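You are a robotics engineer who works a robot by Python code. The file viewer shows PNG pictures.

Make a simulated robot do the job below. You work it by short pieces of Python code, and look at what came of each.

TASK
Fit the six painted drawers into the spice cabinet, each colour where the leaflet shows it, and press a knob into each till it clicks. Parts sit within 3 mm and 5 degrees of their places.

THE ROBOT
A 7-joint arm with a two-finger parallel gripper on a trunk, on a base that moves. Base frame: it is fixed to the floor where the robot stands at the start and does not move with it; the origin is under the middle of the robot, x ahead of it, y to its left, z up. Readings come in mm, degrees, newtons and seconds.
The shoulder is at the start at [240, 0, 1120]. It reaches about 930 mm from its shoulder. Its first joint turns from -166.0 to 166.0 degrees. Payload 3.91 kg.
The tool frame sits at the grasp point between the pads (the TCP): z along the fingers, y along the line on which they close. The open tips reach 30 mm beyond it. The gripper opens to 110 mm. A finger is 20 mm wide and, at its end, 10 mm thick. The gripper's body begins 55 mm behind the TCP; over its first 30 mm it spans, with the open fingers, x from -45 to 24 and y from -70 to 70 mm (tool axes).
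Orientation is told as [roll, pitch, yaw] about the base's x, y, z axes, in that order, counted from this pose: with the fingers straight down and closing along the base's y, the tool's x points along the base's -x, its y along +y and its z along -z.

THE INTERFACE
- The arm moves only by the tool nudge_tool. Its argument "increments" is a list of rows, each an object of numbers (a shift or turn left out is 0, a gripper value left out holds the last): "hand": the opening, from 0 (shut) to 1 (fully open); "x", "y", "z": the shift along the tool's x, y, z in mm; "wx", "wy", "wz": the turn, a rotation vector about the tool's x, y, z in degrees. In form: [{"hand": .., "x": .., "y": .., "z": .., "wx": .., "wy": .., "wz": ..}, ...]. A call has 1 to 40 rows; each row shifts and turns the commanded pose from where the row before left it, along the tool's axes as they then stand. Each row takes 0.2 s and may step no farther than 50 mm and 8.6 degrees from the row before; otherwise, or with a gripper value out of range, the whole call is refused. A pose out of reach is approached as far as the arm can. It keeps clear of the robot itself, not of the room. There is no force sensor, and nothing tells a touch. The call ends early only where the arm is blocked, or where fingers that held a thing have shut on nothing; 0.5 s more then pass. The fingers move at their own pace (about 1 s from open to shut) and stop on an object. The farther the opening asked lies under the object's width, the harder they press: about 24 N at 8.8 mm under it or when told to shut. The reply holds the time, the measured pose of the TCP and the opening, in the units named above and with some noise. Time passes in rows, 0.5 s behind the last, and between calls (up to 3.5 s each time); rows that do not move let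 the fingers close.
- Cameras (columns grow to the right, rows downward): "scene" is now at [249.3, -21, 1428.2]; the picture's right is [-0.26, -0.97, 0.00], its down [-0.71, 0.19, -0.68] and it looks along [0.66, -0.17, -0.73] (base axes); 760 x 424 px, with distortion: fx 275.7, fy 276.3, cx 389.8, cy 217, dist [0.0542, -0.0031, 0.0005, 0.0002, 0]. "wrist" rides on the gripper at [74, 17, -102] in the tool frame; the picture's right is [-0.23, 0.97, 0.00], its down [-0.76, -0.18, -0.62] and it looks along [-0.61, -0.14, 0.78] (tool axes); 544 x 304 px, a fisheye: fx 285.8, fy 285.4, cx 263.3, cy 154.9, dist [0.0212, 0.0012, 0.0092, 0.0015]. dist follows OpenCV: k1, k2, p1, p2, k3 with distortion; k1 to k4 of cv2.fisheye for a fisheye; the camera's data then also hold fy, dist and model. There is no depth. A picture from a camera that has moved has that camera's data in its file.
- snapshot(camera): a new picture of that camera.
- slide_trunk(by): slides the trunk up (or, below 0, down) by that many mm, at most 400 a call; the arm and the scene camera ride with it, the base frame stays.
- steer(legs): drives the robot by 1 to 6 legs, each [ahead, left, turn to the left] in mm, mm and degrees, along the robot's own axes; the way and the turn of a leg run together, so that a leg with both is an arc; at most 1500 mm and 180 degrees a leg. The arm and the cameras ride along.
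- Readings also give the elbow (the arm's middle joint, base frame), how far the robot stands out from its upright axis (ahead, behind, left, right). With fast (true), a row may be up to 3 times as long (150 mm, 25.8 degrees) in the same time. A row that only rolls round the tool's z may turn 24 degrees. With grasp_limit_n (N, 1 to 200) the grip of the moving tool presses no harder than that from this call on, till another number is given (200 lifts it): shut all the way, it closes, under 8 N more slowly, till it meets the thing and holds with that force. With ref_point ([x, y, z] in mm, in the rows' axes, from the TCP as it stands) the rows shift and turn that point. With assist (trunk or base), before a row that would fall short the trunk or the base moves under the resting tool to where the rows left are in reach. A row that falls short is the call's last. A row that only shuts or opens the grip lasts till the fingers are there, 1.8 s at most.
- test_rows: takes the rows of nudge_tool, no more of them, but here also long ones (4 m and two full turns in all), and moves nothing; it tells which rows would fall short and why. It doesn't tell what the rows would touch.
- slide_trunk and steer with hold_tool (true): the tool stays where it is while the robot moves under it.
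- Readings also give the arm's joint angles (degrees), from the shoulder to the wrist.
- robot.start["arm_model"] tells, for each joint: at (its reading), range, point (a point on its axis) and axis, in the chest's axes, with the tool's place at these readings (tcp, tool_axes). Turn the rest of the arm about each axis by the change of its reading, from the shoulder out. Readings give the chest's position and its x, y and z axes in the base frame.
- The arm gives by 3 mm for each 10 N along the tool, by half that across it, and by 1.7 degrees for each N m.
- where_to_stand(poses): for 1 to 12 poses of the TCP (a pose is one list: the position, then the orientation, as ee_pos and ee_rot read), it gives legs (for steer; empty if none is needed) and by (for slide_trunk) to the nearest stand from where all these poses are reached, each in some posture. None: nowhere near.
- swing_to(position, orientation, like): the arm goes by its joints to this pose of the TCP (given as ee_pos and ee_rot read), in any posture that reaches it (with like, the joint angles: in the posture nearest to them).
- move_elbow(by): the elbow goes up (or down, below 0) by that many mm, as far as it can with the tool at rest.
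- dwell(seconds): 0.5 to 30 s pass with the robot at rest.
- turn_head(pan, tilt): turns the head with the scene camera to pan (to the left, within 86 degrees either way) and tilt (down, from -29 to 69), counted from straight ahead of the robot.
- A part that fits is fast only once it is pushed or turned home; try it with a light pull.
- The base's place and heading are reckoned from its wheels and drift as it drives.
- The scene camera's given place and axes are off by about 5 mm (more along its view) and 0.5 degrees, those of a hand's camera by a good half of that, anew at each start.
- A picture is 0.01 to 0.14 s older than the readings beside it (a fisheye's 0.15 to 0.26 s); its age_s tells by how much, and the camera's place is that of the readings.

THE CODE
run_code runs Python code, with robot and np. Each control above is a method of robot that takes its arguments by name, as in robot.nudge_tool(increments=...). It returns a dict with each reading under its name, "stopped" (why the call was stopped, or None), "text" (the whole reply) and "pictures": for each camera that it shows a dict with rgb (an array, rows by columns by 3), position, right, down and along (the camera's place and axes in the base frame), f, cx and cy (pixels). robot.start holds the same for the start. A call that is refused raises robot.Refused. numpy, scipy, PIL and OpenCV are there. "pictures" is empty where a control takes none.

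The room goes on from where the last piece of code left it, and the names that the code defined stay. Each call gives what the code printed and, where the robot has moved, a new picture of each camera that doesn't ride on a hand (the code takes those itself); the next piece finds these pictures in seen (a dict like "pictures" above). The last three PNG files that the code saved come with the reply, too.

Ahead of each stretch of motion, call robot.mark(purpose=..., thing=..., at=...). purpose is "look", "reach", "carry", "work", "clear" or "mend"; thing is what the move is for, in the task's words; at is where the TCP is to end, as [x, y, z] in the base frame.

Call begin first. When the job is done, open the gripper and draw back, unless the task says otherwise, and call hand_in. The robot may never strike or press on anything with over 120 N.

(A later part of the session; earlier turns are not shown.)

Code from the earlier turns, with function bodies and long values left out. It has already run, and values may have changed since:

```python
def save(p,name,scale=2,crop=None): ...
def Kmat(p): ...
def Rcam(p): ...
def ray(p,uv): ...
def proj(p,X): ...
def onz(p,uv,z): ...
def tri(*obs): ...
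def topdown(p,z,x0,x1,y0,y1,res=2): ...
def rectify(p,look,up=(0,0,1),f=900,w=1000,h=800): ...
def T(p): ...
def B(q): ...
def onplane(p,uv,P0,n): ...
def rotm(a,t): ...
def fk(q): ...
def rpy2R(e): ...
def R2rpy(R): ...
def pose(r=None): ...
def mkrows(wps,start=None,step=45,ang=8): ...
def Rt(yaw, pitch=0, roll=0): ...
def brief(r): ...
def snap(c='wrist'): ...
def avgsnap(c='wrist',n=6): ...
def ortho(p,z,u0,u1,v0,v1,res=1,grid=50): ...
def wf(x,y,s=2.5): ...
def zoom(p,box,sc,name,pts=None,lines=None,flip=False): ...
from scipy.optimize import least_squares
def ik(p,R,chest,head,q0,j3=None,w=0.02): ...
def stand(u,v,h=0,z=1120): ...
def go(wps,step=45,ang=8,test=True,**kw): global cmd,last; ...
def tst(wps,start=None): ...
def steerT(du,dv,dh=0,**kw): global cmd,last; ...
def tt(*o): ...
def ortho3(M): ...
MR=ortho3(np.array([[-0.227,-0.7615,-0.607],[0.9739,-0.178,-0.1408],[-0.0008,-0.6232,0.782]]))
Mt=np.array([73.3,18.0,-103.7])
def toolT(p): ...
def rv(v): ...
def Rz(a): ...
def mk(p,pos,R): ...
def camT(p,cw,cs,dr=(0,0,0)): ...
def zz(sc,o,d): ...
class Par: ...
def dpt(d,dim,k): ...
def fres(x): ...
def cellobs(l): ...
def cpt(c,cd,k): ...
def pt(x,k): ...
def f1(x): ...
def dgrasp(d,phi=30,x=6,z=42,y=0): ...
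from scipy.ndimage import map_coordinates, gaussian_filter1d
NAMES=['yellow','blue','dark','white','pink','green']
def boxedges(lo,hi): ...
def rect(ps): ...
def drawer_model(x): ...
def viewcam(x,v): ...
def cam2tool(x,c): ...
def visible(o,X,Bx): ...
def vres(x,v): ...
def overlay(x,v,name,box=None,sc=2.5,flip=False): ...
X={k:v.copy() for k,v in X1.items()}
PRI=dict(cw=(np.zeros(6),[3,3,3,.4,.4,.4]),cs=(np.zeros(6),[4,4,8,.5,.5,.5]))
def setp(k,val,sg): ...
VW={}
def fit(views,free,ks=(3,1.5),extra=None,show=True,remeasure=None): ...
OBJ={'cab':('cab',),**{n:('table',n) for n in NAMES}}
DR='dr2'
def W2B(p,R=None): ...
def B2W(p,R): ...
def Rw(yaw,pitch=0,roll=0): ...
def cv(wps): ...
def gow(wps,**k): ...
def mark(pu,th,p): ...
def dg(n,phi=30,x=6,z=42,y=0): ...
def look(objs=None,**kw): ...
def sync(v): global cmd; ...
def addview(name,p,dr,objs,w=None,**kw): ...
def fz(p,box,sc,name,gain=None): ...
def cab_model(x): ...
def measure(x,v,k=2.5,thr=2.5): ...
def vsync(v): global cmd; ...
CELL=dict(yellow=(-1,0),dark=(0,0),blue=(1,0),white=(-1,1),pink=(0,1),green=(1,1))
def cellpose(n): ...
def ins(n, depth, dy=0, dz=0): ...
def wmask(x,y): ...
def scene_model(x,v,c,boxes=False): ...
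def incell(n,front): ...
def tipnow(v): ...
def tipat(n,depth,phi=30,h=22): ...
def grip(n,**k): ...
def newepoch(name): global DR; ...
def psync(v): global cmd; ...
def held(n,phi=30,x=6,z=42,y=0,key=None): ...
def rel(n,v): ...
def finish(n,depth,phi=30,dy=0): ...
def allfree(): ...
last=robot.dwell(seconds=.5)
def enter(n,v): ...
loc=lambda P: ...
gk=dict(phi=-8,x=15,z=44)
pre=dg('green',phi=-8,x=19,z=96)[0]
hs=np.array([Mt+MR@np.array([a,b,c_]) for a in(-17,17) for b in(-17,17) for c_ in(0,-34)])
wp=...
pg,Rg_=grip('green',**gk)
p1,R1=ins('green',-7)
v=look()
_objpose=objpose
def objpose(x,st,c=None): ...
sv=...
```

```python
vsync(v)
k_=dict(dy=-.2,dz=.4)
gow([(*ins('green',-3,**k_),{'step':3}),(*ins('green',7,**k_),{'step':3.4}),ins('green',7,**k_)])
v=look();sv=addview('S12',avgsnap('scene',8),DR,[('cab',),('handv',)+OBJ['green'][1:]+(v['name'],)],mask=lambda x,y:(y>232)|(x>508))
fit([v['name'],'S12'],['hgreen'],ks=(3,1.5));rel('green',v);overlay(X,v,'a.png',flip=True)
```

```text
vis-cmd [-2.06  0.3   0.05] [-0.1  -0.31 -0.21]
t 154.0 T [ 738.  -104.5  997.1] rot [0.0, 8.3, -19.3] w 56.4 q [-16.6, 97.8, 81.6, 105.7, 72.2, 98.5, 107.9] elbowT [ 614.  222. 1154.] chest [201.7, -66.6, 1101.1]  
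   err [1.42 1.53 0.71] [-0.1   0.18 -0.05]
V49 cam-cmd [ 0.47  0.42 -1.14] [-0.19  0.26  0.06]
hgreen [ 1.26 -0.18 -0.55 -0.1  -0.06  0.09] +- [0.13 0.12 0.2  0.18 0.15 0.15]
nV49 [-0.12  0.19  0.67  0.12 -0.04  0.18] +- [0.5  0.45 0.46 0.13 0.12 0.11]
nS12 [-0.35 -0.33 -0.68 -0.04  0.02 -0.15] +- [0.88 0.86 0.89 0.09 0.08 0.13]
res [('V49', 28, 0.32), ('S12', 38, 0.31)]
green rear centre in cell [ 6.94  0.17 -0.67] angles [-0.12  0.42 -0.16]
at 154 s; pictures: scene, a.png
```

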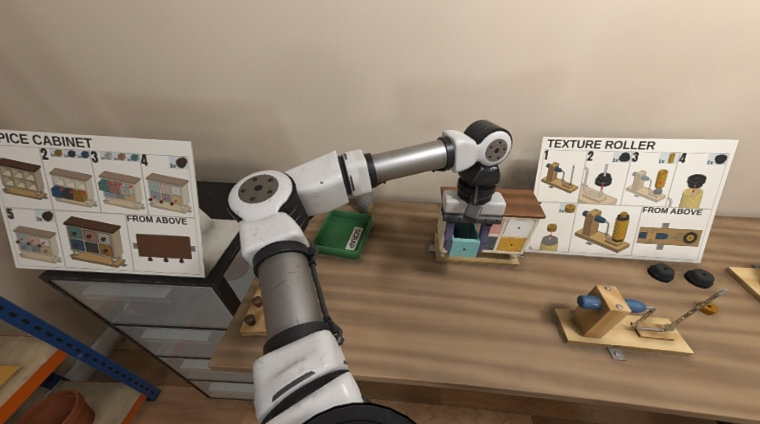

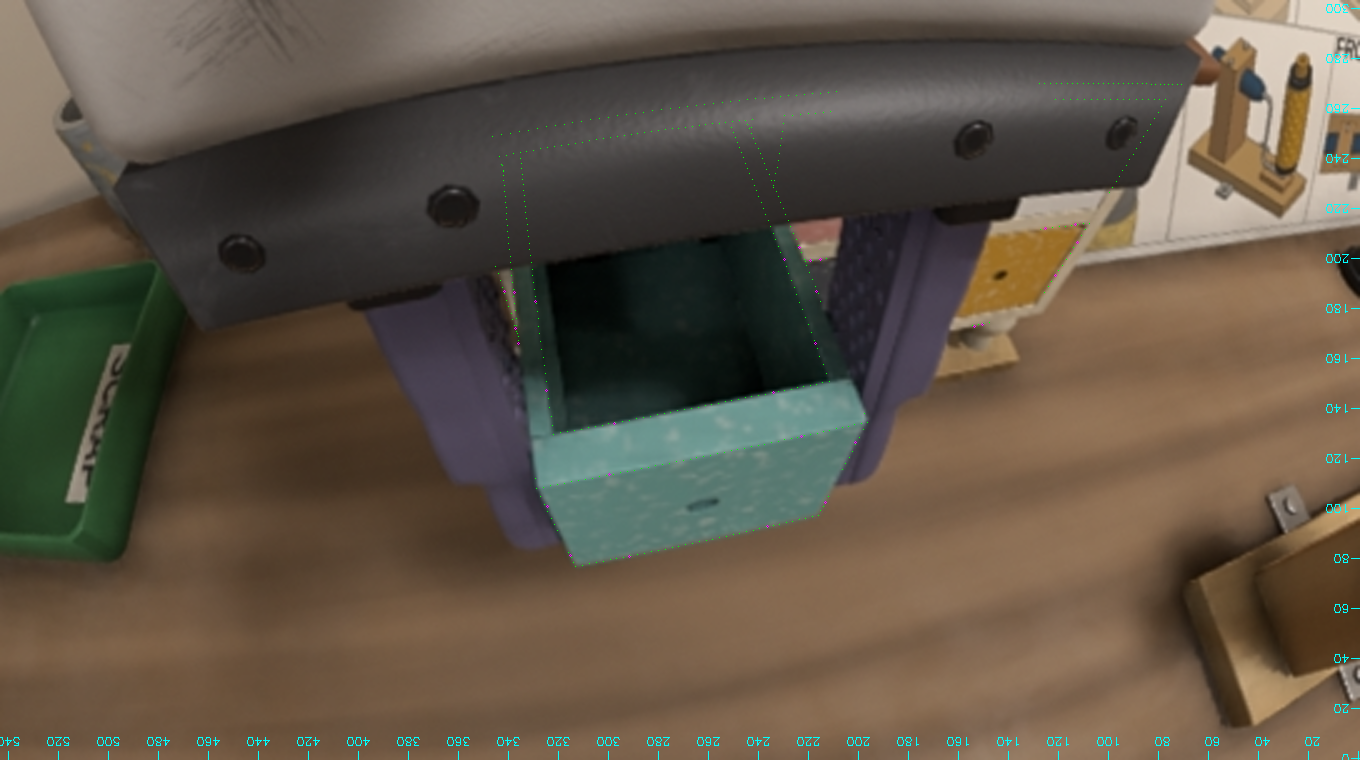

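```python
finish('green',52)
```

```text
t 155.3 T [ 781.9 -103.6  995.6] rot [0.0, 8.4, -19.3] w 56.4 q [-13.2, 97.7, 82.9, 96.2, 73.8, 99.6, 114.0] elbowT [ 624.  200. 1153.] chest [201.6, -66.6, 1101.1]  
   err [0.28 1.76 0.15] [-0.1   0.34 -0.09]
t 158.3 T [ 739.6 -105.5  993. ] rot [0.0, -29.6, -18.8] w 25.6 q [-23.1, 103.7, 84.4, 129.9, 105.7, 85.2, 89.2] elbowT [ 586.  252. 1190.] chest [201.6, -66.6, 1101.1]  
   err [ 1.38  0.4  -0.51] [-0.01  0.4   0.32]
V50 cam-cmd [ 1.36  0.8  -0.55] [-0.    0.29  0.31]
c0green [-33.17  -2.35   0.41   0.02  -0.15  -0.11] +- [0.54 0.27 0.25 0.26 0.52 0.63]
nV50 [ 0.45 -0.85 -0.58  0.07 -0.13  0.06] +- [0.34 0.4  0.35 0.11 0.1  0.06]
res [('V50', 40, 0.68)]
vis-cmd [ 1.71 -0.32 -1.3 ] [0.02 0.38 0.18]
t 159.8 T [ 776.8 -103.7  996. ] rot [-0.1, -29.8, -19.4] w 25.6 q [-22.2, 103.4, 85.6, 123.6, 106.1, 82.9, 94.9] elbowT [ 588.  249. 1187.] chest [201.1, -66.4, 1101.1]  
   err [-4.33  1.72  2.49] [-0.09  0.2  -0.33]
V51 cam-cmd [-4.13 -0.16  0.53] [-0.02  0.21 -0.45]
nV51 [ 0.53 -0.27  0.36  0.01  0.09 -0.  ] +- [0.27 0.29 0.23 0.09 0.09 0.04]
res [('V51', 36, 0.56)]
tip [-1.27 65.6  80.97] rot [ 0.01  0.2  -0.36]
at 160 s; pictures: scene, a.png, b.png
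```

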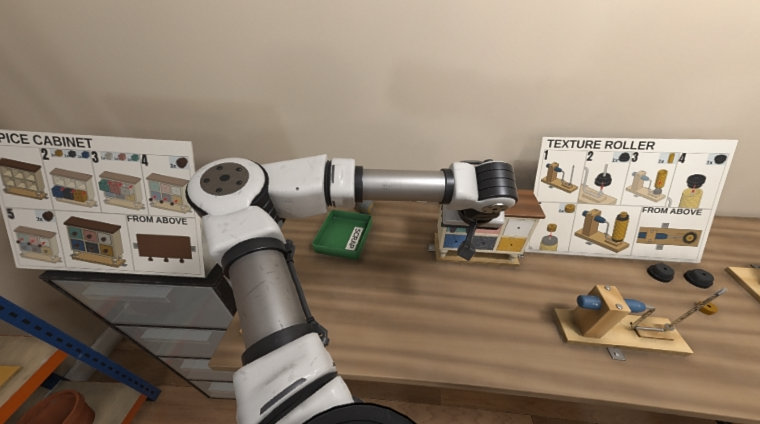

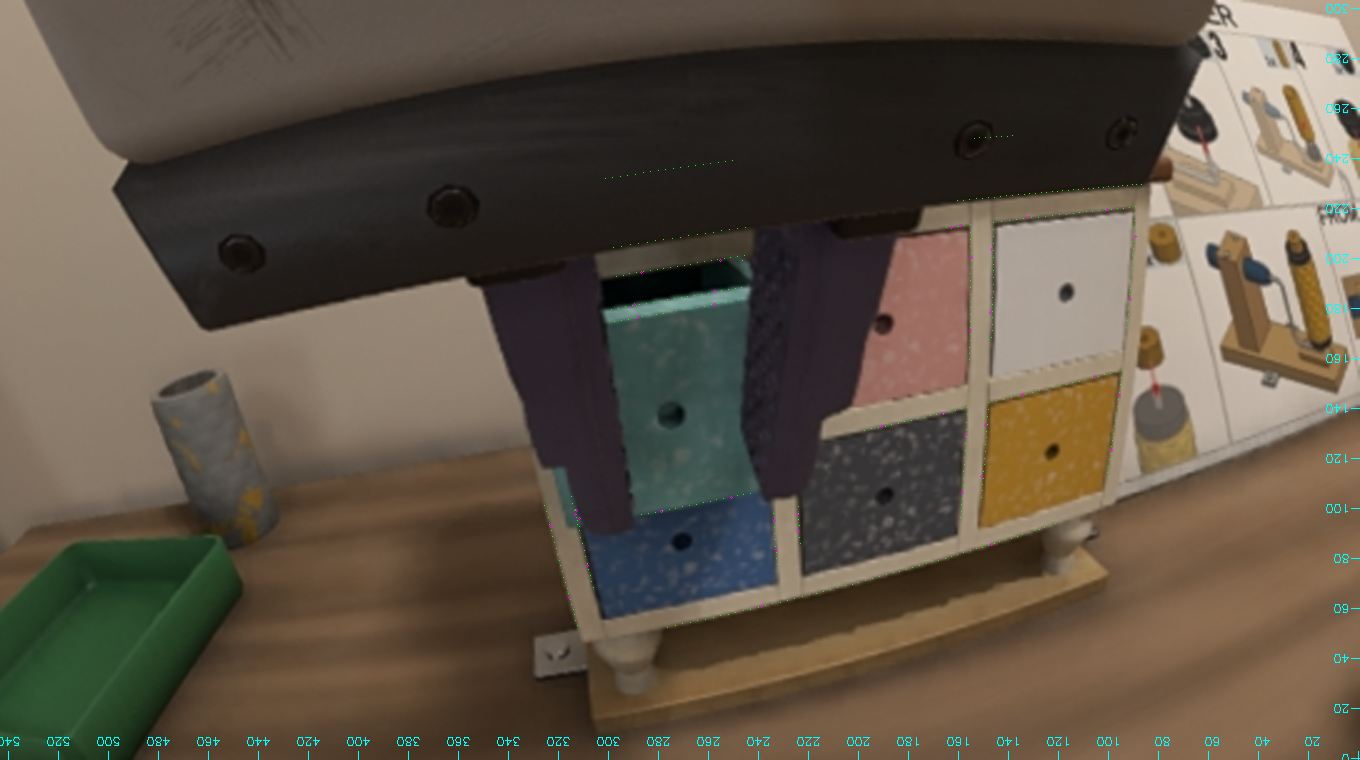

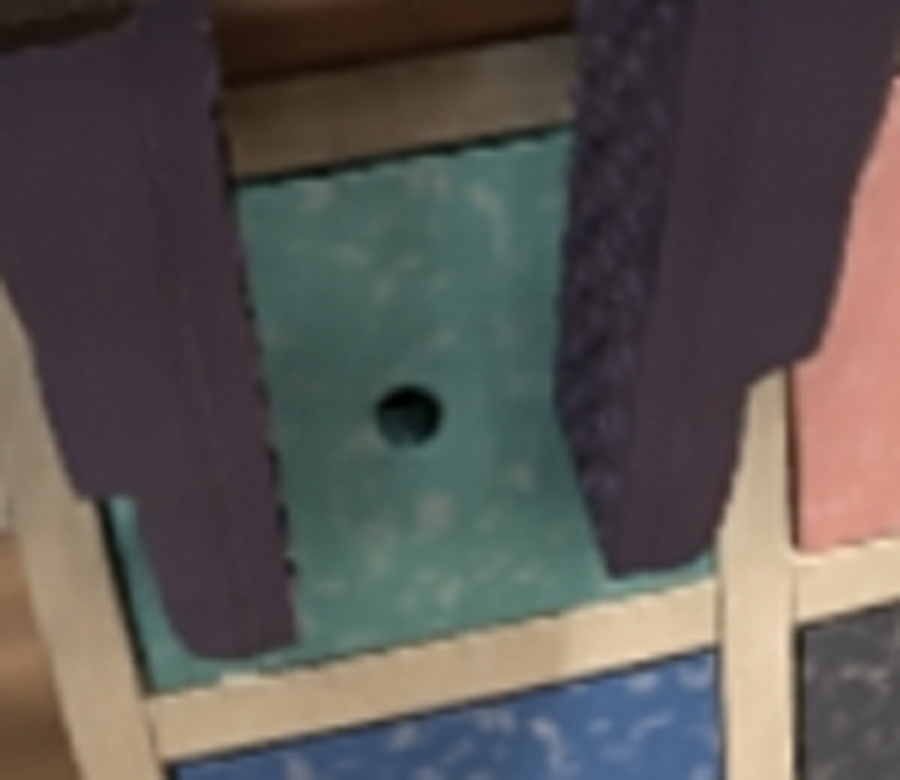

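```python
c11=viewcam(X,VW['V11']);c42=viewcam(X,VW['V42']);c7=viewcam(X,VW['W7'])
K11=rectify(c11,[615,305,870],f=2200,w=1200,h=1100);K42=rectify(c42,[665,310,870],f=3200,w=1200,h=900);K7=rectify(c7,[635,310,870],up=(1,0,0),f=2800,w=900,h=1100)
def gam(im,g=.6): return (255*(im/255.)**g).astype(np.uint8)
save(gam(K11['rgb']),'a.png',1);save(gam(K42['rgb']),'b.png',1);save(gam(K7['rgb']),'c.png',1)
```

```text
at 160 s; pictures: a.png, b.png, c.png
```

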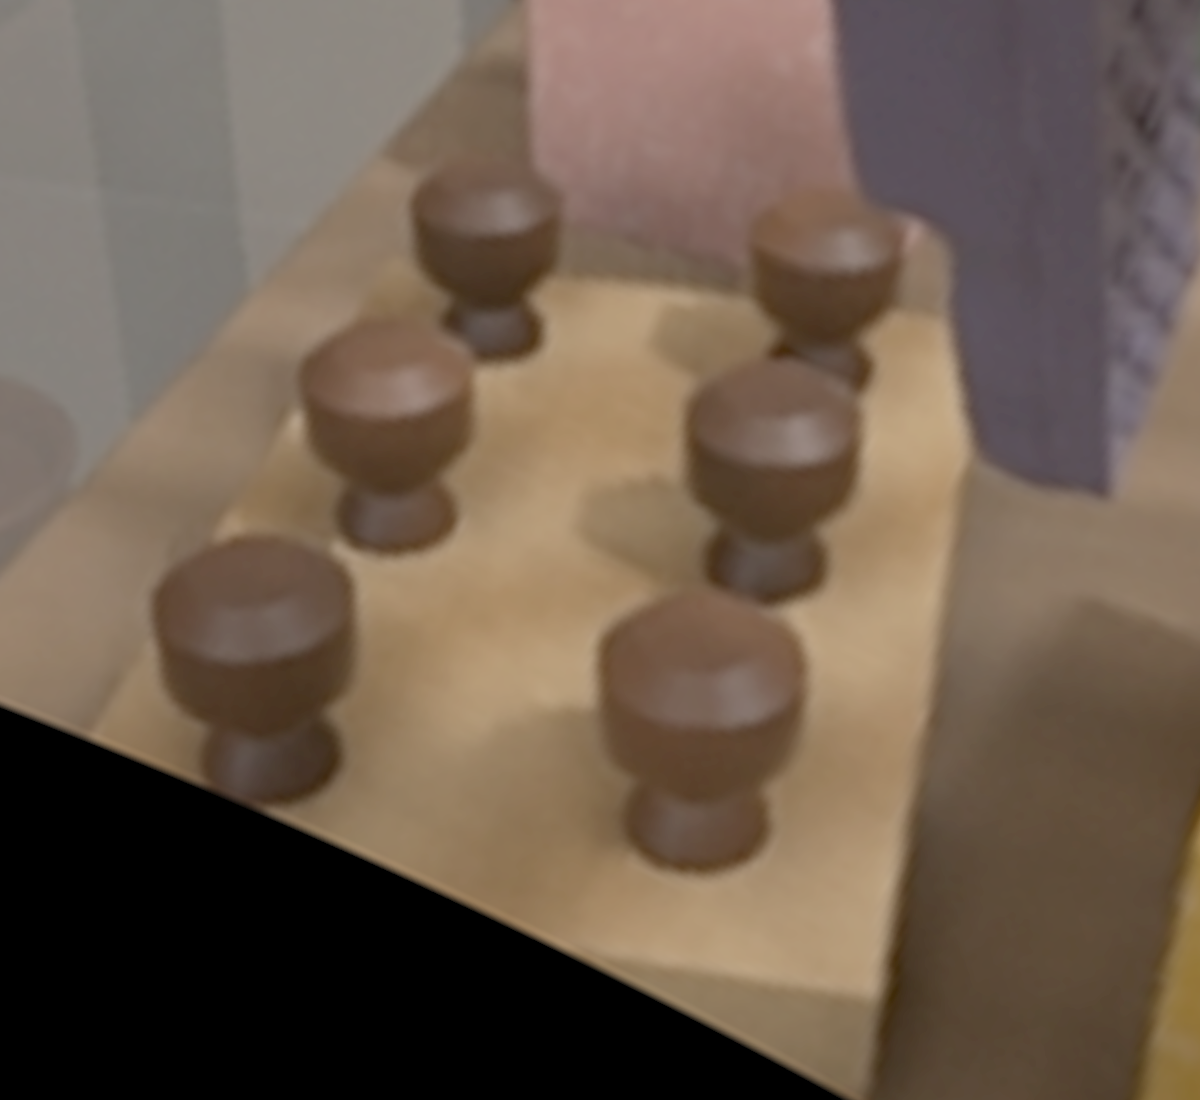

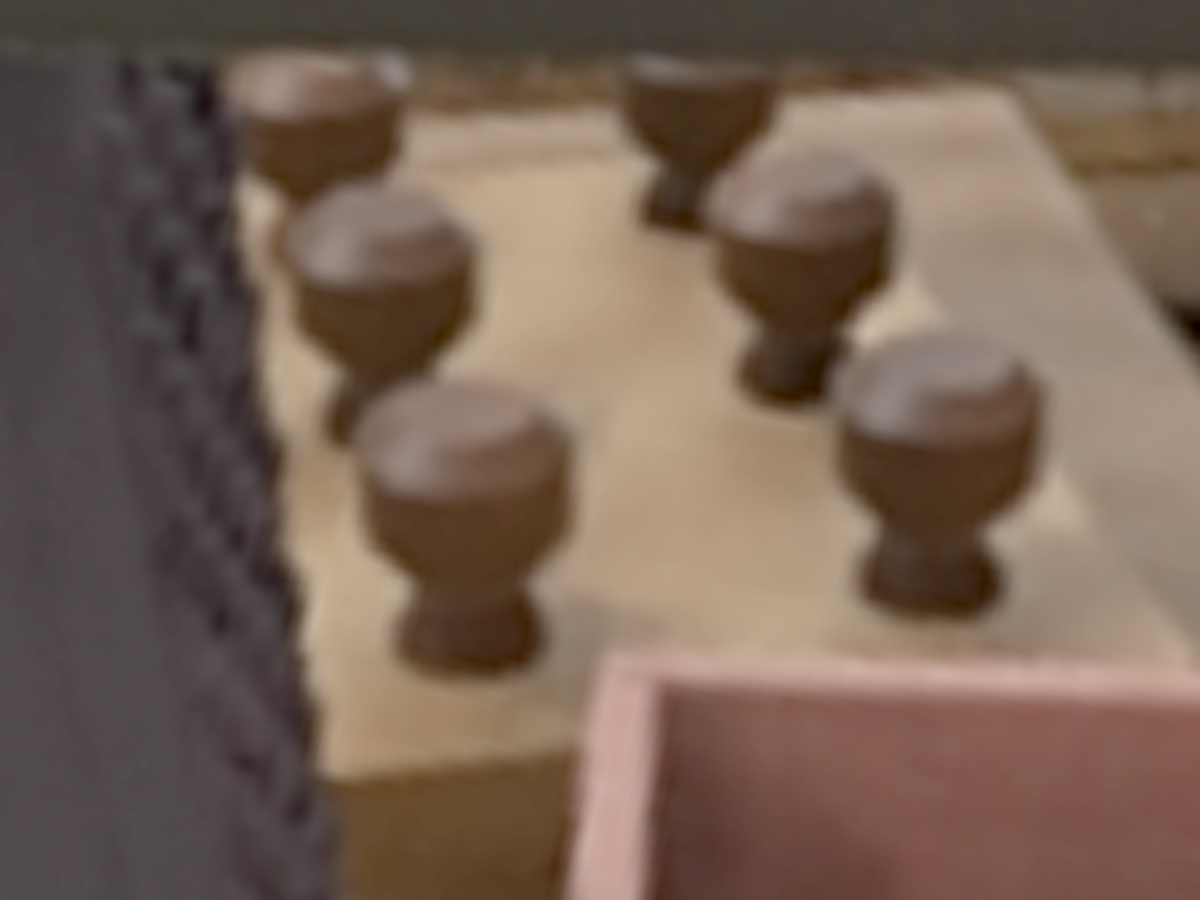

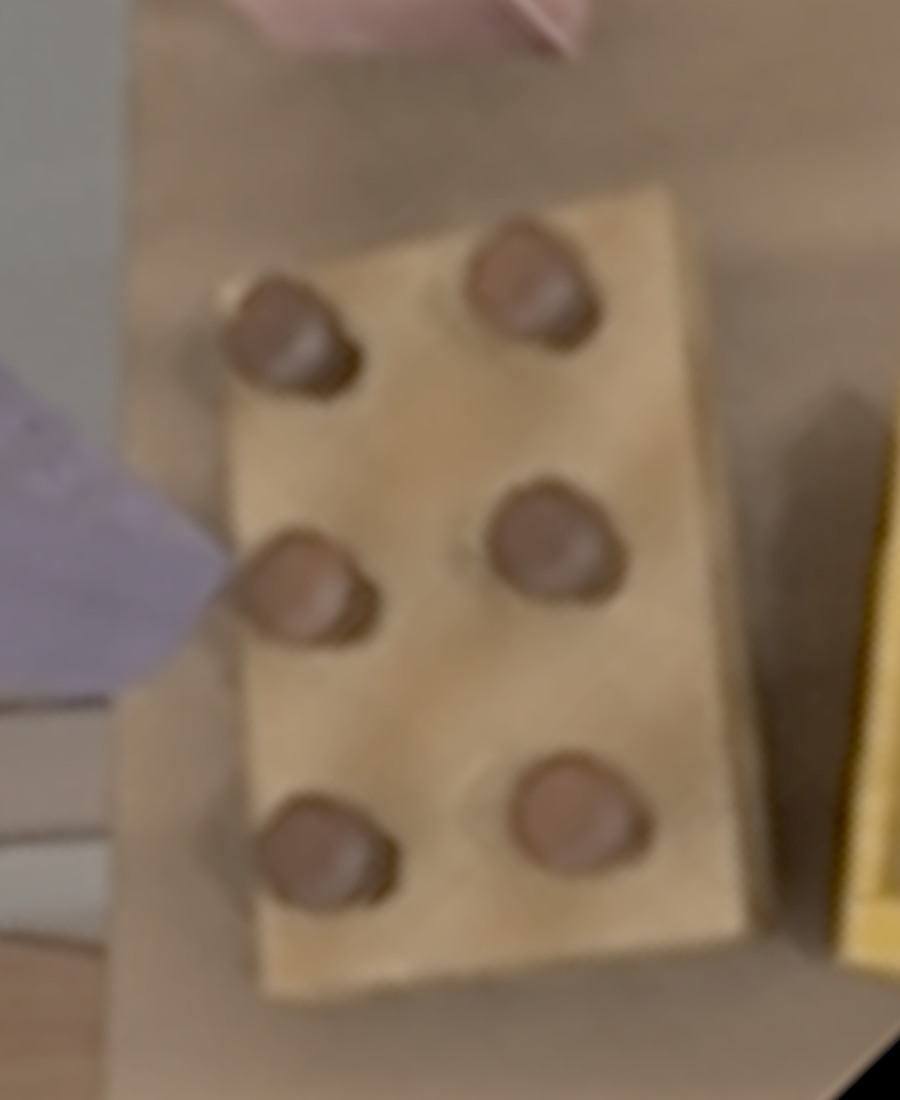

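```python
h11=dict(FL=(255,606),FR=(703,668),ML=(386,375),MR=(774,420),BL=(487,205),BR=(828,240))
h7=dict(FL=(315,850),FR=(568,810),ML=(293,583),MR=(543,536),BL=(277,328),BR=(518,275))
h42=dict(BR=(463,438),BL=(940,390),MR=(380,238),ML=(803,203))
KN={}
for k in h11:
    o=[(K11,h11[k]),(K7,h7[k])]+([(K42,h42[k])] if k in h42 else []);Xk,e=tri(*o);KN[k]=Xk;print(k,Xk,e)
print(tri((K11,(492,330)),(K42,(932,578))),tri((K11,(397,515)),(K42,(797,372))))
print('block',tri((K11,(878,998)),(K7,(748,935))),tri((K42,(330,781)),(K7,(668,183))))
def prof(c,P,pts):
    out=[]
    for (x0,x1,y) in pts:
        n=P-c['position'];n[2]=0;n/=np.linalg.norm(n);a,b=onplane(c,[(x0,y),(x1,y)],P,n);out.append((np.linalg.norm(a-b).round(1),((a+b)[2]/2).round(1)))
    print(out)
prof(K11,KN['FR'],[(598,808,668),(600,806,708),(624,770,820)])
prof(K42,KN['BR'],[(353,574,438),(358,574,490),(412,530,590),(394,548,635),(395,535,412)])
```

```text
FL [588.3 329.9 876.4] [2.5, 1.5]
FR [592.2 288.4 876.2] [1.6, 0.9]
ML [630.3 334.2 876.8] [3.5, 2.6, 7.8]
MR [633.7 292.2 877.1] [5.4, 3.4, 10.3]
BL [672.3 337.8 876.8] [6.3, 4.0, 13.9]
BR [675.5 296.  877. ] [7.5, 3.5, 13.8]
(array([672.6, 338.2, 858.6]), [6.0, 8.6]) (array([630.3, 334.3, 858.5]), [5.2, 5.8])
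block (array([574.8, 267.2, 858.1]), [3.7, 2.1]) (array([695.5, 280.8, 856.6]), [37.8, 19.0])
[(np.float64(18.8), np.float64(876.2)), (np.float64(18.7), np.float64(871.5)), (np.float64(13.8), np.float64(857.8))]
[(np.float64(18.6), np.float64(877.7)), (np.float64(18.3), np.float64(872.7)), (np.float64(10.2), np.float64(862.8)), (np.float64(13.4), np.float64(858.3)), (np.float64(11.7), np.float64(880.2))]
at 160 s; pictures: none, as the robot has not moved
```

```python
AL=36;GZ=22.5
def kpick(k,dz=0,yaw=95.3,al=AL):
    R=Rw(yaw,-al);return np.array([KN[k][0],KN[k][1],874.4+dz])-R[:,2]*GZ,R
def kins(n,gap,al=AL):
    t,Rc=cellpose(n);R=Rc@Rw(0,90-al);return t+Rc@np.array([-17-gap,0,24.5])-R[:,2]*GZ,R
for st in [(80,-38,19.8,1101),(80,-38,19.8,1060),(0,-38,19.8,1060)]:
    print(st)
    for nm,(p_,R_) in dict(FR=kpick('FR'),BL=kpick('BL'),BLup=kpick('BL',60),blue=kins('blue',30),blue0=kins('blue',0),yel=kins('yellow',30),green=kins('green',30)).items():
        print(' ',nm,*ik(*W2B(p_,R_),*stand(*st),np.array([-40,95,90,100,90,90,90]),90),'|',*ik(*W2B(p_,R_),*stand(*st),np.array([-40,95,90,100,90,90,90]),98))
```

```text
(80, -38, 19.8, 1101)
  FR [-90.  81.  90. 110.  63.  89.  84.] 0.0 [ 215.  389. 1044.] | [-89.  92.  98. 110.  54.  79.  90.] 0.0 [ 218.  394. 1111.]
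  BL [-76.  84.  90.  90.  60.  90.  90.] 0.0 [ 300.  402. 1062.] | [-76.  92.  98.  90.  52.  84.  95.] 0.0 [ 303.  404. 1107.]
  BLup [-76.  93.  90.  90.  51.  90.  90.] 0.0 [ 300.  404. 1117.] | [-76. 100.  98.  90.  43.  84.  95.] 0.0 [ 303.  399. 1162.]
  blue [-23.  65.  91. 140. 164. 105. 102.] 0.4 [565. 238. 946.] | [-22.  85.  98. 140. 153.  97.  83.] 0.0 [ 595.  253. 1064.]
  blue0 [-23.  67.  90. 136. 162. 100. 103.] 0.0 [570. 241. 960.] | [-22.  87.  98. 136. 152.  92.  84.] 0.0 [ 596.  253. 1077.]
  yel [  3.  74.  90. 125. 158. 110.  87.] 0.0 [ 644.  111. 1002.] | [  4.  90.  98. 125. 146. 102.  73.] 0.0 [ 658.  109. 1093.]
  green [-21.  94.  90. 141. 140.  96.  81.] 0.0 [ 596.  252. 1129.] | [-20. 115.  98. 141. 133.  82.  66.] 0.0 [ 577.  224. 1251.]
(80, -38, 19.8, 1060)
  FR [-90.  90.  90. 110.  54.  86.  85.] 0.0 [ 214.  393. 1058.] | [-89. 101.  98. 110.  46.  78.  92.] 0.0 [ 221.  389. 1124.]
  BL [-76.  90.  90.  90.  54.  90.  90.] 0.0 [ 300.  404. 1059.] | [-76.  98.  98.  90.  46.  84.  95.] 0.0 [ 303.  401. 1104.]
  BLup [-76.  98.  90.  90.  46.  90.  90.] 0.0 [ 300.  400. 1113.] | [-76. 106.  98.  90.  37.  85.  96.] 0.0 [ 304.  391. 1156.]
  blue [-21.  85.  90. 141. 147. 101.  87.] 0.0 [ 596.  252. 1029.] | [-20. 107.  98. 141. 138.  87.  70.] 0.0 [ 592.  237. 1158.]
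  blue0 [-22.  86.  90. 136. 147.  96.  89.] 0.0 [ 595.  254. 1034.] | [-20. 105.  98. 136. 139.  85.  74.] 0.0 [ 592.  240. 1149.]
  yel [  3.  87.  90. 126. 145. 107.  79.] 0.0 [ 658.  112. 1042.] | [  4. 102.  98. 126. 135.  97.  67.] 0.0 [ 652.  103. 1133.]
  green [-23. 118.  90. 140. 126.  82.  70.] 0.0 [ 561.  234. 1226.] | [-23. 124.  93. 140. 125.  76.  66.] 1.4 [ 547.  219. 1260.]
(0, -38, 19.8, 1060)
  FR [-77.  90.  90.  99.  55.  85.  83.] 0.0 [ 213.  404. 1058.] | [-77.  99.  98.  99.  46.  78.  89.] 0.0 [ 218.  400. 1112.]
  BL [-63.  90.  90.  76.  54.  91.  91.] 0.0 [ 301.  395. 1059.] | [-63.  96.  98.  76.  46.  86.  95.] 0.0 [ 303.  393. 1093.]
  BLup [-63.  97.  90.  75.  47.  92.  90.] 0.0 [ 302.  393. 1103.] | [-63. 103.  98.  75.  39.  88.  95.] 0.0 [ 304.  387. 1136.]
  blue [-21.  87.  90. 128. 146.  90.  93.] 0.0 [ 519.  250. 1040.] | [-20. 103.  98. 128. 140.  80.  80.] 0.0 [ 517.  240. 1136.]
  blue0 [-20.  87.  90. 123. 146.  86.  95.] 0.0 [ 522.  245. 1043.] | [-19. 102.  98. 123. 140.  77.  83.] 0.0 [ 520.  237. 1128.]
  yel [  1.  88.  90. 115. 146.  96.  87.] 0.0 [ 576.  122. 1047.] | [  2. 100.  98. 115. 138.  88.  77.] 0.0 [ 572.  116. 1118.]
  green [-22. 107.  90. 128. 131.  81.  84.] 0.0 [ 505.  244. 1164.] | [-20. 122.  98. 128. 126.  69.  74.] 0.0 [ 481.  215. 1246.]
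at 160 s; pictures: none, as the robot has not moved
```

```python
def radial(v,c,Xs,Cn,k,pol,Bx,thr=2.):
    im=v['p']['rgb'].astype(float);uv=proj(c,Xs);n=proj(c,Xs+(Xs-Cn)*.01)-uv;n/=np.linalg.norm(n,axis=1)[:,None]
    ok=visible(c['position'],Xs,Bx)&(uv[:,0]>6)&(uv[:,0]<537)&(uv[:,1]>6)&(uv[:,1]<297)&wmask(uv[:,0],uv[:,1])
    ss=np.arange(-k-1.5,k+1.51,.1);S=uv[:,None]+ss[None,:,None]*n[:,None]
    pr=np.stack([map_coordinates(im[...,ch],[S[...,1],S[...,0]],order=1,mode='nearest') for ch in range(3)],-1)
    G=gaussian_filter1d(pr,5,axis=1,order=1)*10
    g=pol*G.mean(-1) if pol else np.linalg.norm(G,axis=-1)/1.732
    out=[]
    for i in np.where(ok)[0]:
        js=[j for j in np.where((g[i,1:-1]>g[i,:-2])&(g[i,1:-1]>=g[i,2:])&(g[i,1:-1]>thr))[0]+1 if abs(ss[j])<=k]
        if js:
            j=max(js,key=lambda j:g[i,j]*np.exp(-.5*(ss[j]/k)**2));out.append((i,*S[i,j],*n[i],g[i,j]))
    return np.array(out).reshape(-1,6)
AN=np.radians(np.arange(0,360,15));CS=np.c_[np.cos(AN),np.sin(AN)]
for n in NAMES: setp('o'+n,[0,24.7],1.)
setp('hr',[3.1],.5)
def holec(x,n):
    t,R=_objpose(x,('cab',));c,r_=CELL[n];o=x['o'+n];return t+R@np.array([-.05,c*x['cd'][1]+o[0],r_*x['cd'][3]+o[1]]),R
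def holepts(x,n):
    t,R=holec(x,n);return t+x['hr'][0]*CS@R[:,1:].T
def addholes(v,names,k=2):
    c=viewcam(X,v);_,Bx=scene_model(X,v,c,True);Bx=Bx+v.get('xb',[]);H={}
    for n in names:
        m=radial(v,c,holepts(X,n),holec(X,n)[0],k,1,Bx)
        if len(m)>=18: H[n]=m
    v['H']=H
    def ex(x,c): return np.concatenate([np.zeros(0)]+[((proj(c,holepts(x,n)[m[:,0].astype(int)])-m[:,1:3])*m[:,3:5]).sum(1)/(.45+1.5/m[:,5]) for n,m in H.items()])
    v['extra']=ex
v=look(['cab']);fit([v['name']],[],ks=(5,2,1.5),show=[])
seated={'V19':1,'V21':1,'V22':1,'V23':1,'V24':1,'V31':2,'V34':2,'V38':3,'V39':3,'V40':3,'V44':4,'V45':4,'V50':5,v['name']:6}
order=['yellow','blue','dark','white','pink','green']
for it in range(2):
    for n_,k in seated.items(): addholes(VW[n_],order[:k],2 if it==0 else 1.3)
    fit(list(VW),allfree()+['hr']+['o'+n for n in NAMES],ks=(0,),extra=fres,show=['cw','cd','cab','hr']+['o'+n for n in NAMES] if it else [])
print({n_:list(VW[n_]['H']) for n_ in seated})
```

```text
V52 cam-cmd [-4.13 -0.16  0.53] [-0.02  0.21 -0.45]
res [('V52', 36, 0.58)]
res [('W1', 118, 0.36), ('W2', 54, 0.38), ('W3', 58, 0.48), ('S5', 110, 0.38), ('S6', 196, 0.4), ('S9', 178, 0.35), ('W7', 160, 0.49), ('V11', 68, 0.48), ('V13', 82, 0.42), ('V14', 82, 0.47), ('V15', 44, 0.5), ('V16', 38, 0.46), ('V17', 38, 0.33), ('V18', 30, 0.34), ('V19', 20, 0.34), ('V20', 44, 0.43), ('V21', 72, 0.48), ('V22', 74, 0.49), ('V23', 76, 0.45), ('V24', 78, 0.33), ('V28', 86, 0.51), ('V29', 36, 0.39), ('V30', 48, 0.57), ('V31', 76, 0.46), ('V32', 82, 0.54), ('V33', 82, 0.53), ('V34', 72, 0.44), ('V37', 48, 0.42), ('V38', 66, 0.3), ('V39', 64, 0.24), ('V40', 60, 0.3), ('V42', 22, 0.23), ('V43', 54, 0.33), ('V44', 56, 0.42), ('V45', 64, 0.29), ('V47', 22, 0.28), ('V48', 22, 0.22), ('S11', 40, 0.44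), ('V49', 28, 0.4), ('S12', 38, 0.32), ('V50', 40, 0.28), ('V52', 36, 0.27)]
cw [ 1.21 -3.19  2.31 -0.08 -0.06 -0.08] +- [0.26 0.19 0.53 0.04 0.04 0.06]
cd [58.11 65.93  8.2  57.99] +- [0.08 0.08 0.12 0.08]
cab [ 802.14 -176.27    0.18  892.51] +- [0.74 0.7  0.12 0.51]
hr [3.02] +- [0.02]
oyellow [ 0.06 24.5 ] +- [0.07 0.13]
oblue [-0.43 24.51] +- [0.06 0.14]
odark [-0.16 24.44] +- [0.06 0.14]
owhite [-0.07 24.3 ] +- [0.14 0.15]
opink [-0.14 24.32] +- [0.14 0.16]
ogreen [-0.58 24.42] +- [0.11 0.17]
res [('W1', 118, 0.36), ('W2', 54, 0.38), ('W3', 58, 0.48), ('S5', 110, 0.38), ('S6', 196, 0.4), ('S9', 178, 0.35), ('W7', 160, 0.49), ('V11', 68, 0.48), ('V13', 82, 0.42), ('V14', 82, 0.47), ('V15', 44, 0.5), ('V16', 38, 0.46), ('V17', 38, 0.33), ('V18', 30, 0.34), ('V19', 20, 0.41), ('V20', 44, 0.43), ('V21', 72, 0.47), ('V22', 74, 0.46), ('V23', 76, 0.44), ('V24', 78, 0.32), ('V28', 86, 0.51), ('V29', 36, 0.39), ('V30', 48, 0.57), ('V31', 76, 0.46), ('V32', 82, 0.54), ('V33', 82, 0.53), ('V34', 72, 0.42), ('V37', 48, 0.42), ('V38', 66, 0.28), ('V39', 64, 0.25), ('V40', 60, 0.33), ('V42', 22, 0.23), ('V43', 54, 0.33), ('V44', 56, 0.42), ('V45', 64, 0.29), ('V47', 22, 0.28), ('V48', 22, 0.22), ('S11', 40, 0.44), ('V49', 28, 0.4), ('S12', 38, 0.32), ('V50', 40, 0.27), ('V52', 36, 0.26)]
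{'V19': ['yellow'], 'V21': ['yellow'], 'V22': ['yellow'], 'V23': ['yellow'], 'V24': ['yellow'], 'V31': ['yellow'], 'V34': ['blue'], 'V38': ['blue', 'dark'], 'V39': ['blue', 'dark'], 'V40': ['yellow', 'blue', 'dark'], 'V44': [], 'V45': ['yellow', 'blue', 'dark'], 'V50': ['yellow', 'blue', 'dark', 'white'], 'V52': ['yellow', 'blue', 'dark', 'white', 'pink', 'green']}
at 160 s; pictures: none, as the robot has not moved
```

```python
mark('reach','knob',kpick('FR')[0])
gow([([755,-105,998],Rw(3,26),{'step':14}),([715,200,1005],Rw(55,-10),{'hand':30})],ang=8.5)
steerT(-80,0);newepoch('dr4')
last=robot.slide_trunk(by=-42);brief(last);cmd=pose()
sv=addview('S13',avgsnap('scene',6),DR,[('cab',)]);fit(['S13'],[DR],ks=(4,2,1.5))
p1,R1=kpick('FR',32)
gow([(p1+[3,-5,10],R1),(p1,R1,{'step':6}),(p1,R1),(p1,R1)],ang=8.5)
v=look();c=viewcam(X,v)
zoom(v['p'],(0,0,544,304),2.5,'a.png',pts=proj(c,list(KN.values())))
```

```text
t 162.3 T [ 710.5  206.8 1005.9] rot [0.3, 10.0, 35.5] w 30.6 q [-59.9, 96.7, 79.1, 108.2, 70.0, 99.0, 93.1] elbowT [ 407.  386. 1153.] chest [201.5, -66.8, 1101.1]  
   err [-1.17  1.88  0.9 ] [ 0.17  0.24 -0.25]
t 163.6 T [ 629.4  206.1 1006.6] rot [0.2, 9.9, 35.3] w 30.6 q [-59.8, 96.8, 79.1, 108.4, 70.1, 99.0, 93.0] elbowT [ 326.  383. 1149.] chest [126.2, -39.0, 1101.0]  
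base [  0.43 -37.79   0.  ] -0.4
t 164.8 T [629.9 204.6 964.6] rot [0.2, 9.9, 35.3] w 30.6 q [-59.8, 96.6, 79.1, 108.4, 70.3, 99.0, 93.0] elbowT [ 327.  382. 1112.] chest [127.1, -38.5, 1062.5]  
dr4 [ 1.44 -6.48 -0.52] +- [2.22 2.11 0.33]
nS13 [ 0.04 -0.02 -0.31 -0.04 -0.02  0.03] +- [0.99 0.99 0.89 0.12 0.15 0.15]
res [('S13', 40, 0.45)]
t 166.8 T [584.7 305.7 926. ] rot [0.0, 36.0, 76.1] w 30.6 q [-77.6, 84.1, 80.7, 99.2, 58.6, 94.0, 78.3] elbowT [ 215.  400. 1031.] chest [127.2, -38.5, 1062.4]  
   err [-0.41 -0.38  1.4 ] [-0.   -0.    0.08]
V53 cam-cmd [ 1.16 -0.02  1.11] [-0.03  0.02  0.04]
at 167 s; pictures: scene, a.png
```

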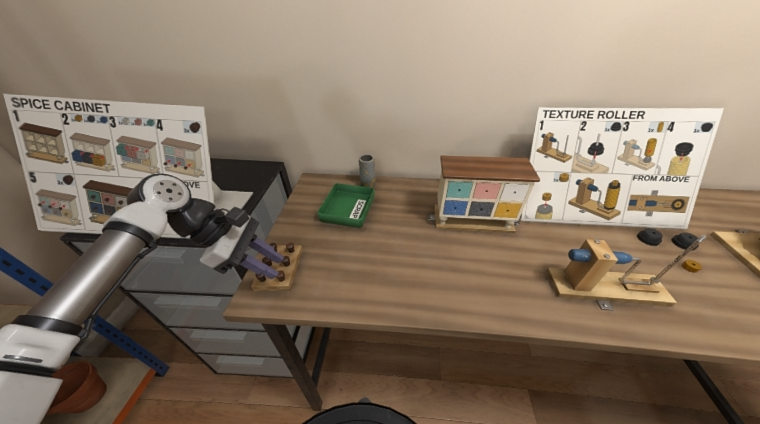

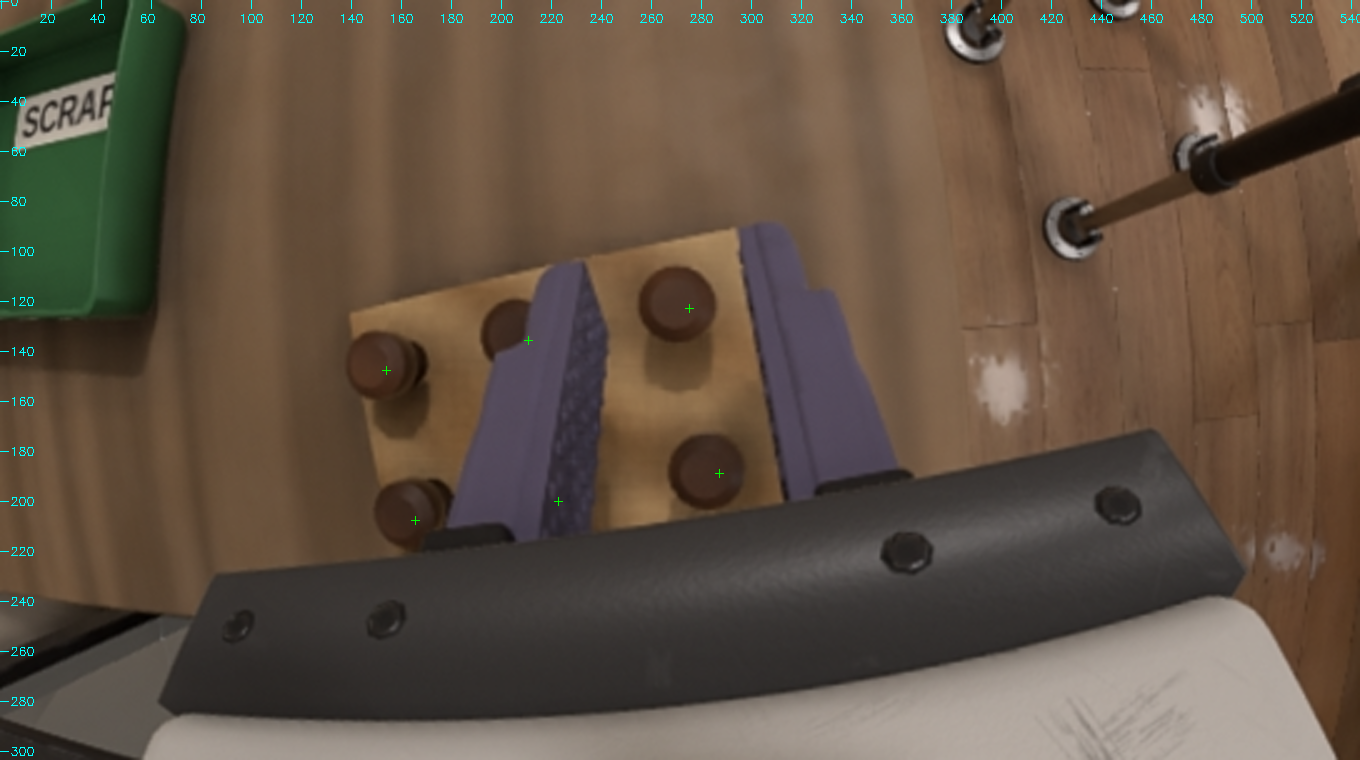

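```python
KR=9.35
def knobfit(v,c,P0,R,pol=1,k=(7,3,1.5),Bx=None,freeR=False,sel=None,rad=None):
    # R: columns 0,1 span the knob's cross-section, column 2 points from foot to head
    if Bx is None: Bx=scene_model(X,v,c,True)[1][-6:]
    x=np.array([0,0,rad or KR])
    for k_ in k:
        def pts(x,zs): return P0+(np.c_[x[:2]+x[2]*CS,zs])@R.T
        uc=proj(c,P0+R[:,:2]@x[:2]);a,b=[np.linalg.norm(proj(c,pts(x,np.full(24,z_)))-uc,axis=1) for z_ in (2.4,-2.4)]
        zs=np.where(a>b,2.4,-2.4);m=radial(v,c,pts(x,zs),pts(x*[1,1,0],zs),k_,pol,Bx,thr=1.5)
        if sel is not None: m=m[sel[m[:,0].astype(int)]]
        i=m[:,0].astype(int);x0=x.copy()
        f=lambda x:((proj(c,pts(x,zs)[i])-m[:,1:3])*m[:,3:5]).sum(1)
        x=least_squares(lambda x:np.r_[f(x)/(.2+1/m[:,5]),(x[2]-(rad or KR))/(1 if freeR else .03)],x,loss='cauchy' if k_<5 else 'soft_l1').x
    return P0+R[:,:2]@x[:2],x[2],m,f(x)
for k in ('FR','FL'):
    P_,r_,m,e=knobfit(v,c,np.r_[KN[k][:2],874.4],np.eye(3),freeR=True);print(k,P_,P_[:2]-KN[k][:2],r_,len(m),e.std());zoom(v['p'],(230,90,320,215),8,k+'.png',pts=m[:,1:3])
print(onz(c,[(139.5,124.5),(294,90.5)],857.5))
```

```text
FR [595.19 287.13 874.4 ] [ 2.99 -1.27] 9.442450254766838 24 0.1329008551562435
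FL [591.68 329.34 874.4 ] [ 3.38 -0.56] 9.44448452524711 20 0.2817096923632418
[[698.03 276.53 857.5 ]
 [578.86 266.34 857.5 ]]
at 167 s; pictures: FR.png, FL.png
```

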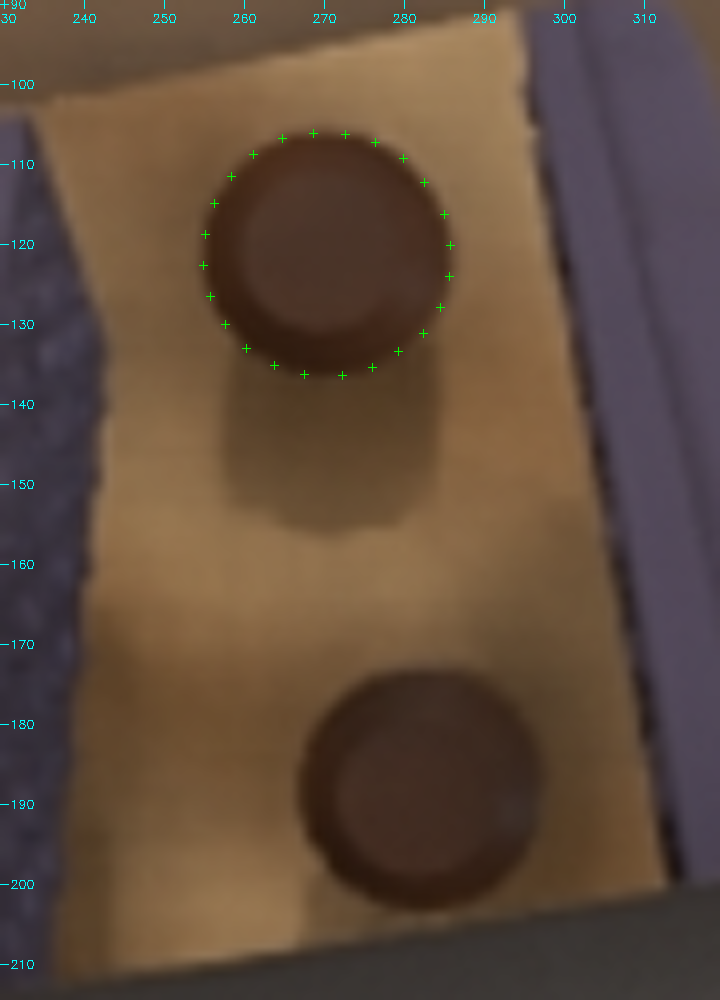

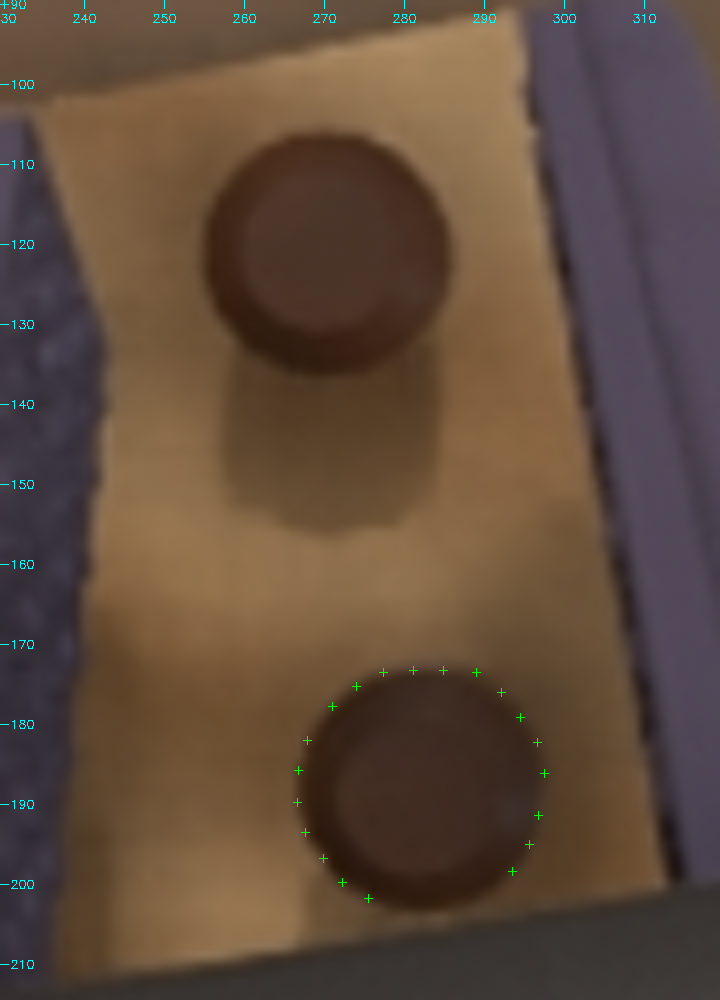

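```python
KR=9.4
for k in KN: KN[k][:2]+=[3.1,-.9]
def kaim(k,v):
    global cmd
    c=viewcam(X,v);t,R=cam2tool(X,c);c0=B2W(*cmd);zm=(c0[0][2]+t[2]+last['ee_pos'][2])/3
    X['n'+v['name']][2]+=zm-t[2];c=viewcam(X,v);t,R=cam2tool(X,c)
    P_,r_,m,e=knobfit(v,c,np.r_[KN[k][:2],874.4],np.eye(3),freeR=True);print(k,P_,'r',round(r_,2),len(m),e.std().round(2))
    assert len(m)>=16 and abs(r_-9.4)<.3
    KN[k][:2]=P_[:2];off=t-c0[0];del VW[v['name']]
    return off
off=kaim('FR',v)
p1,R1=kpick('FR');p1=p1-off
gow([(p1+[0,0,18],R1),(p1,R1,{'step':7}),(p1,R1)])
Ka=avgsnap(n=4)
gow([(p1,R1,{'hand':0})])
Kb=avgsnap(n=4)
save(gam(np.hstack([q['rgb'][80:170,215:315] for q in (Ka,Kb)])),'a.png',7)
```

```text
FR [595.16 287.14 874.4 ] r 9.43 24 0.13
t 168.0 T [587.3 305.8 890.8] rot [0.0, 36.0, 76.1] w 30.6 q [-77.7, 81.6, 83.5, 99.3, 61.6, 92.2, 79.9] elbowT [ 216.  397. 1016.] chest [127.2, -38.5, 1062.4]  
   err [ 0.4   0.92 -0.97] [-0.   -0.    0.08]
t 168.8 T [587.2 305.8 890.8] rot [0.0, 36.0, 76.1] w 17.8 q [-77.8, 81.6, 83.5, 99.4, 61.6, 92.2, 79.9] elbowT [ 216.  397. 1016.] chest [127.2, -38.5, 1062.4]  
   err [ 0.31  0.89 -0.97] [-0.   -0.    0.08]
at 169 s; pictures: scene, a.png
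```

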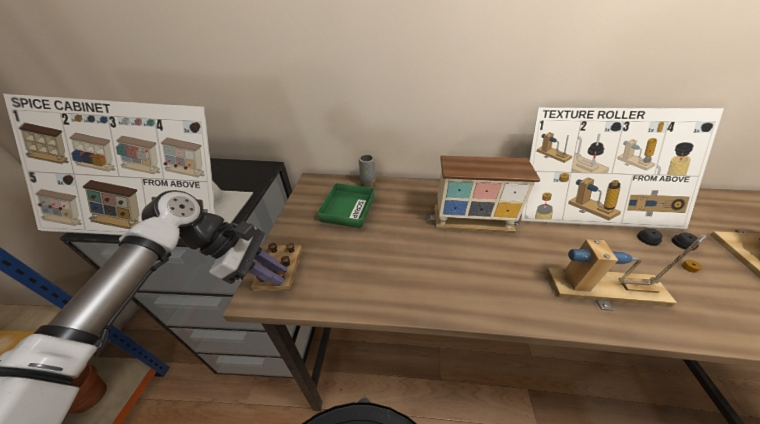

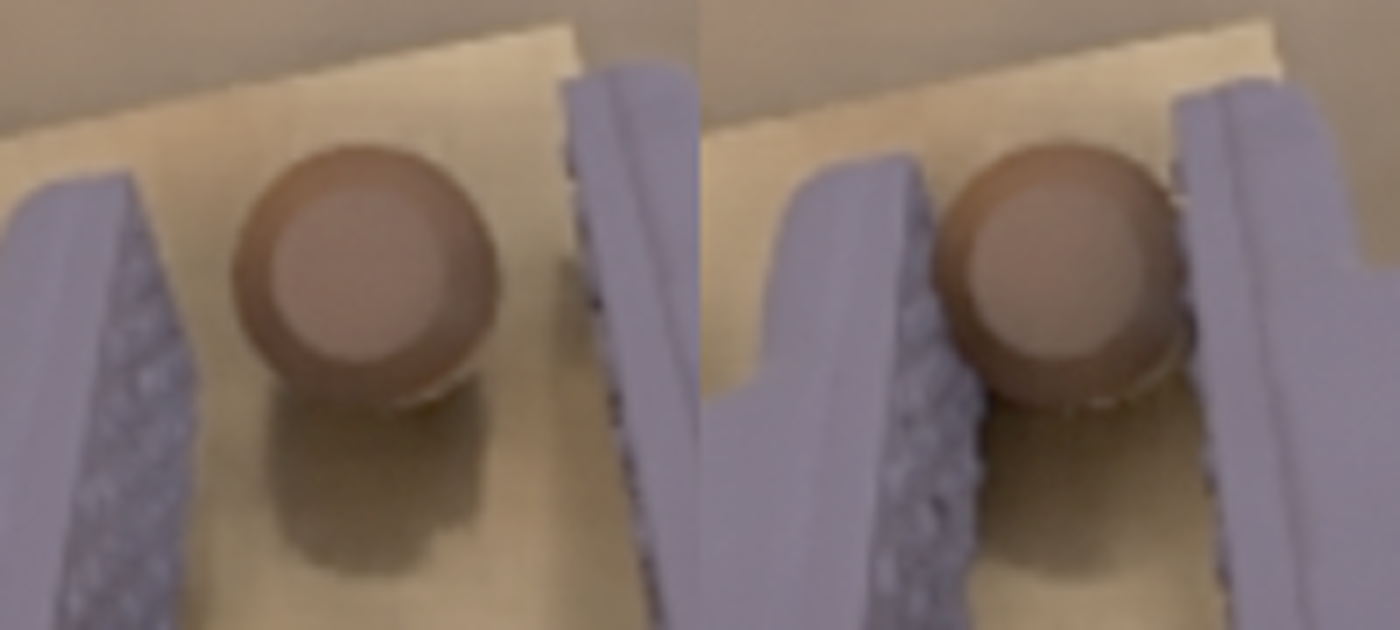

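```python
def toolcam(p): return mk(p,Mt+X['cw'][:3],rv(X['cw'][3:6])@MR)
RK=Rw(0,-AL).T
def fboxes(w):
    w=w/2;I=np.eye(3);z=np.zeros(3)
    return [(z,I,np.array([-10,w-.8,-55]),np.array([10,w+14,30.5])),(z,I,np.array([-10,-w-14,-55]),np.array([10,-w+.8,30.5]))]
def inhand(p,w,P0=None,pol=1,k=(4,2,1.5),**kw):
    sel=None if w>22 else np.abs(CS[:,1])<.75
    P_,r_,m,e=knobfit(dict(p=p),toolcam(p),np.array([0,0,GZ]) if P0 is None else P0,RK,pol,k,fboxes(w),sel=sel,**kw)
    print('in hand',P_,'r',round(r_,2),len(m),e.std().round(2));return P_,r_,m
def topcirc(p,P0):
    c=toolcam(p);x=np.array([0,0,6.1]);Pt=P0+RK[:,2]*5.8
    pts=lambda x:Pt+np.c_[x[:2]+x[2]*CS,np.zeros(24)]@RK.T
    for k_ in (2.5,1.5):
        m=radial(dict(p=p),c,pts(x),pts(x*[1,1,0]),k_,0,[],thr=1.2);i=m[:,0].astype(int)
        f=lambda x:((proj(c,pts(x)[i])-m[:,1:3])*m[:,3:5]).sum(1)
        x=least_squares(lambda x:f(x)/(.2+1/m[:,5]),x,loss='cauchy').x
    print('  top circle',x,len(m),f(x).std().round(2));return x
Pa,ra,_=inhand(Ka,30,freeR=True);topcirc(Ka,Pa)
Pb,_,_=inhand(Kb,18.8,Pa,rad=ra,k=(1.5,));topcirc(Kb,Pa)
mark('carry','knob for the yellow drawer',kins('yellow',0)[0])
gow([(p1+[0,0,12],R1,{'step':6}),(p1+[0,0,50],R1,{'step':20})])
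Kc=avgsnap(n=4);Pc,_,_=inhand(Kc,18.8,Pa,rad=ra,k=(1.5,));topcirc(Kc,Pa)
save(gam(np.hstack([q['rgb'][80:170,215:315] for q in (Kb,Kc)])),'a.png',7)
p2,R2=kins('yellow',30)
wp=[([660,120,975],Rw(48,10)),([700,-150,955],Rw(6,48)),(p2+[-6,8,2],R2),(p2,R2,{'step':6}),(p2,R2),(p2,R2)]
tst(cv(wp+[kins('yellow',0)]))
```

```text
in hand [ 0.25 -0.24 22.68] r 9.46 21 0.37
  top circle [0.13 0.06 6.04] 24 0.18
in hand [ 0.6  -0.21 22.94] r 9.33 10 0.16
  top circle [-0.08 -0.03  6.08] 24 0.24
t 170.0 T [587.4 305.9 941.7] rot [0.0, 36.0, 76.1] w 17.8 q [-76.9, 85.2, 79.2, 98.8, 57.4, 94.9, 77.4] elbowT [ 223.  403. 1038.] chest [127.2, -38.5, 1062.4]  
   err [ 0.49  0.96 -0.07] [-0.   -0.    0.08]
in hand [ 0.34 -0.23 22.75] r 9.53 14 0.11
  top circle [-0.06 -0.03  6.09] 24 0.17
25 every row is in reach
at 170 s; pictures: scene, a.png
```

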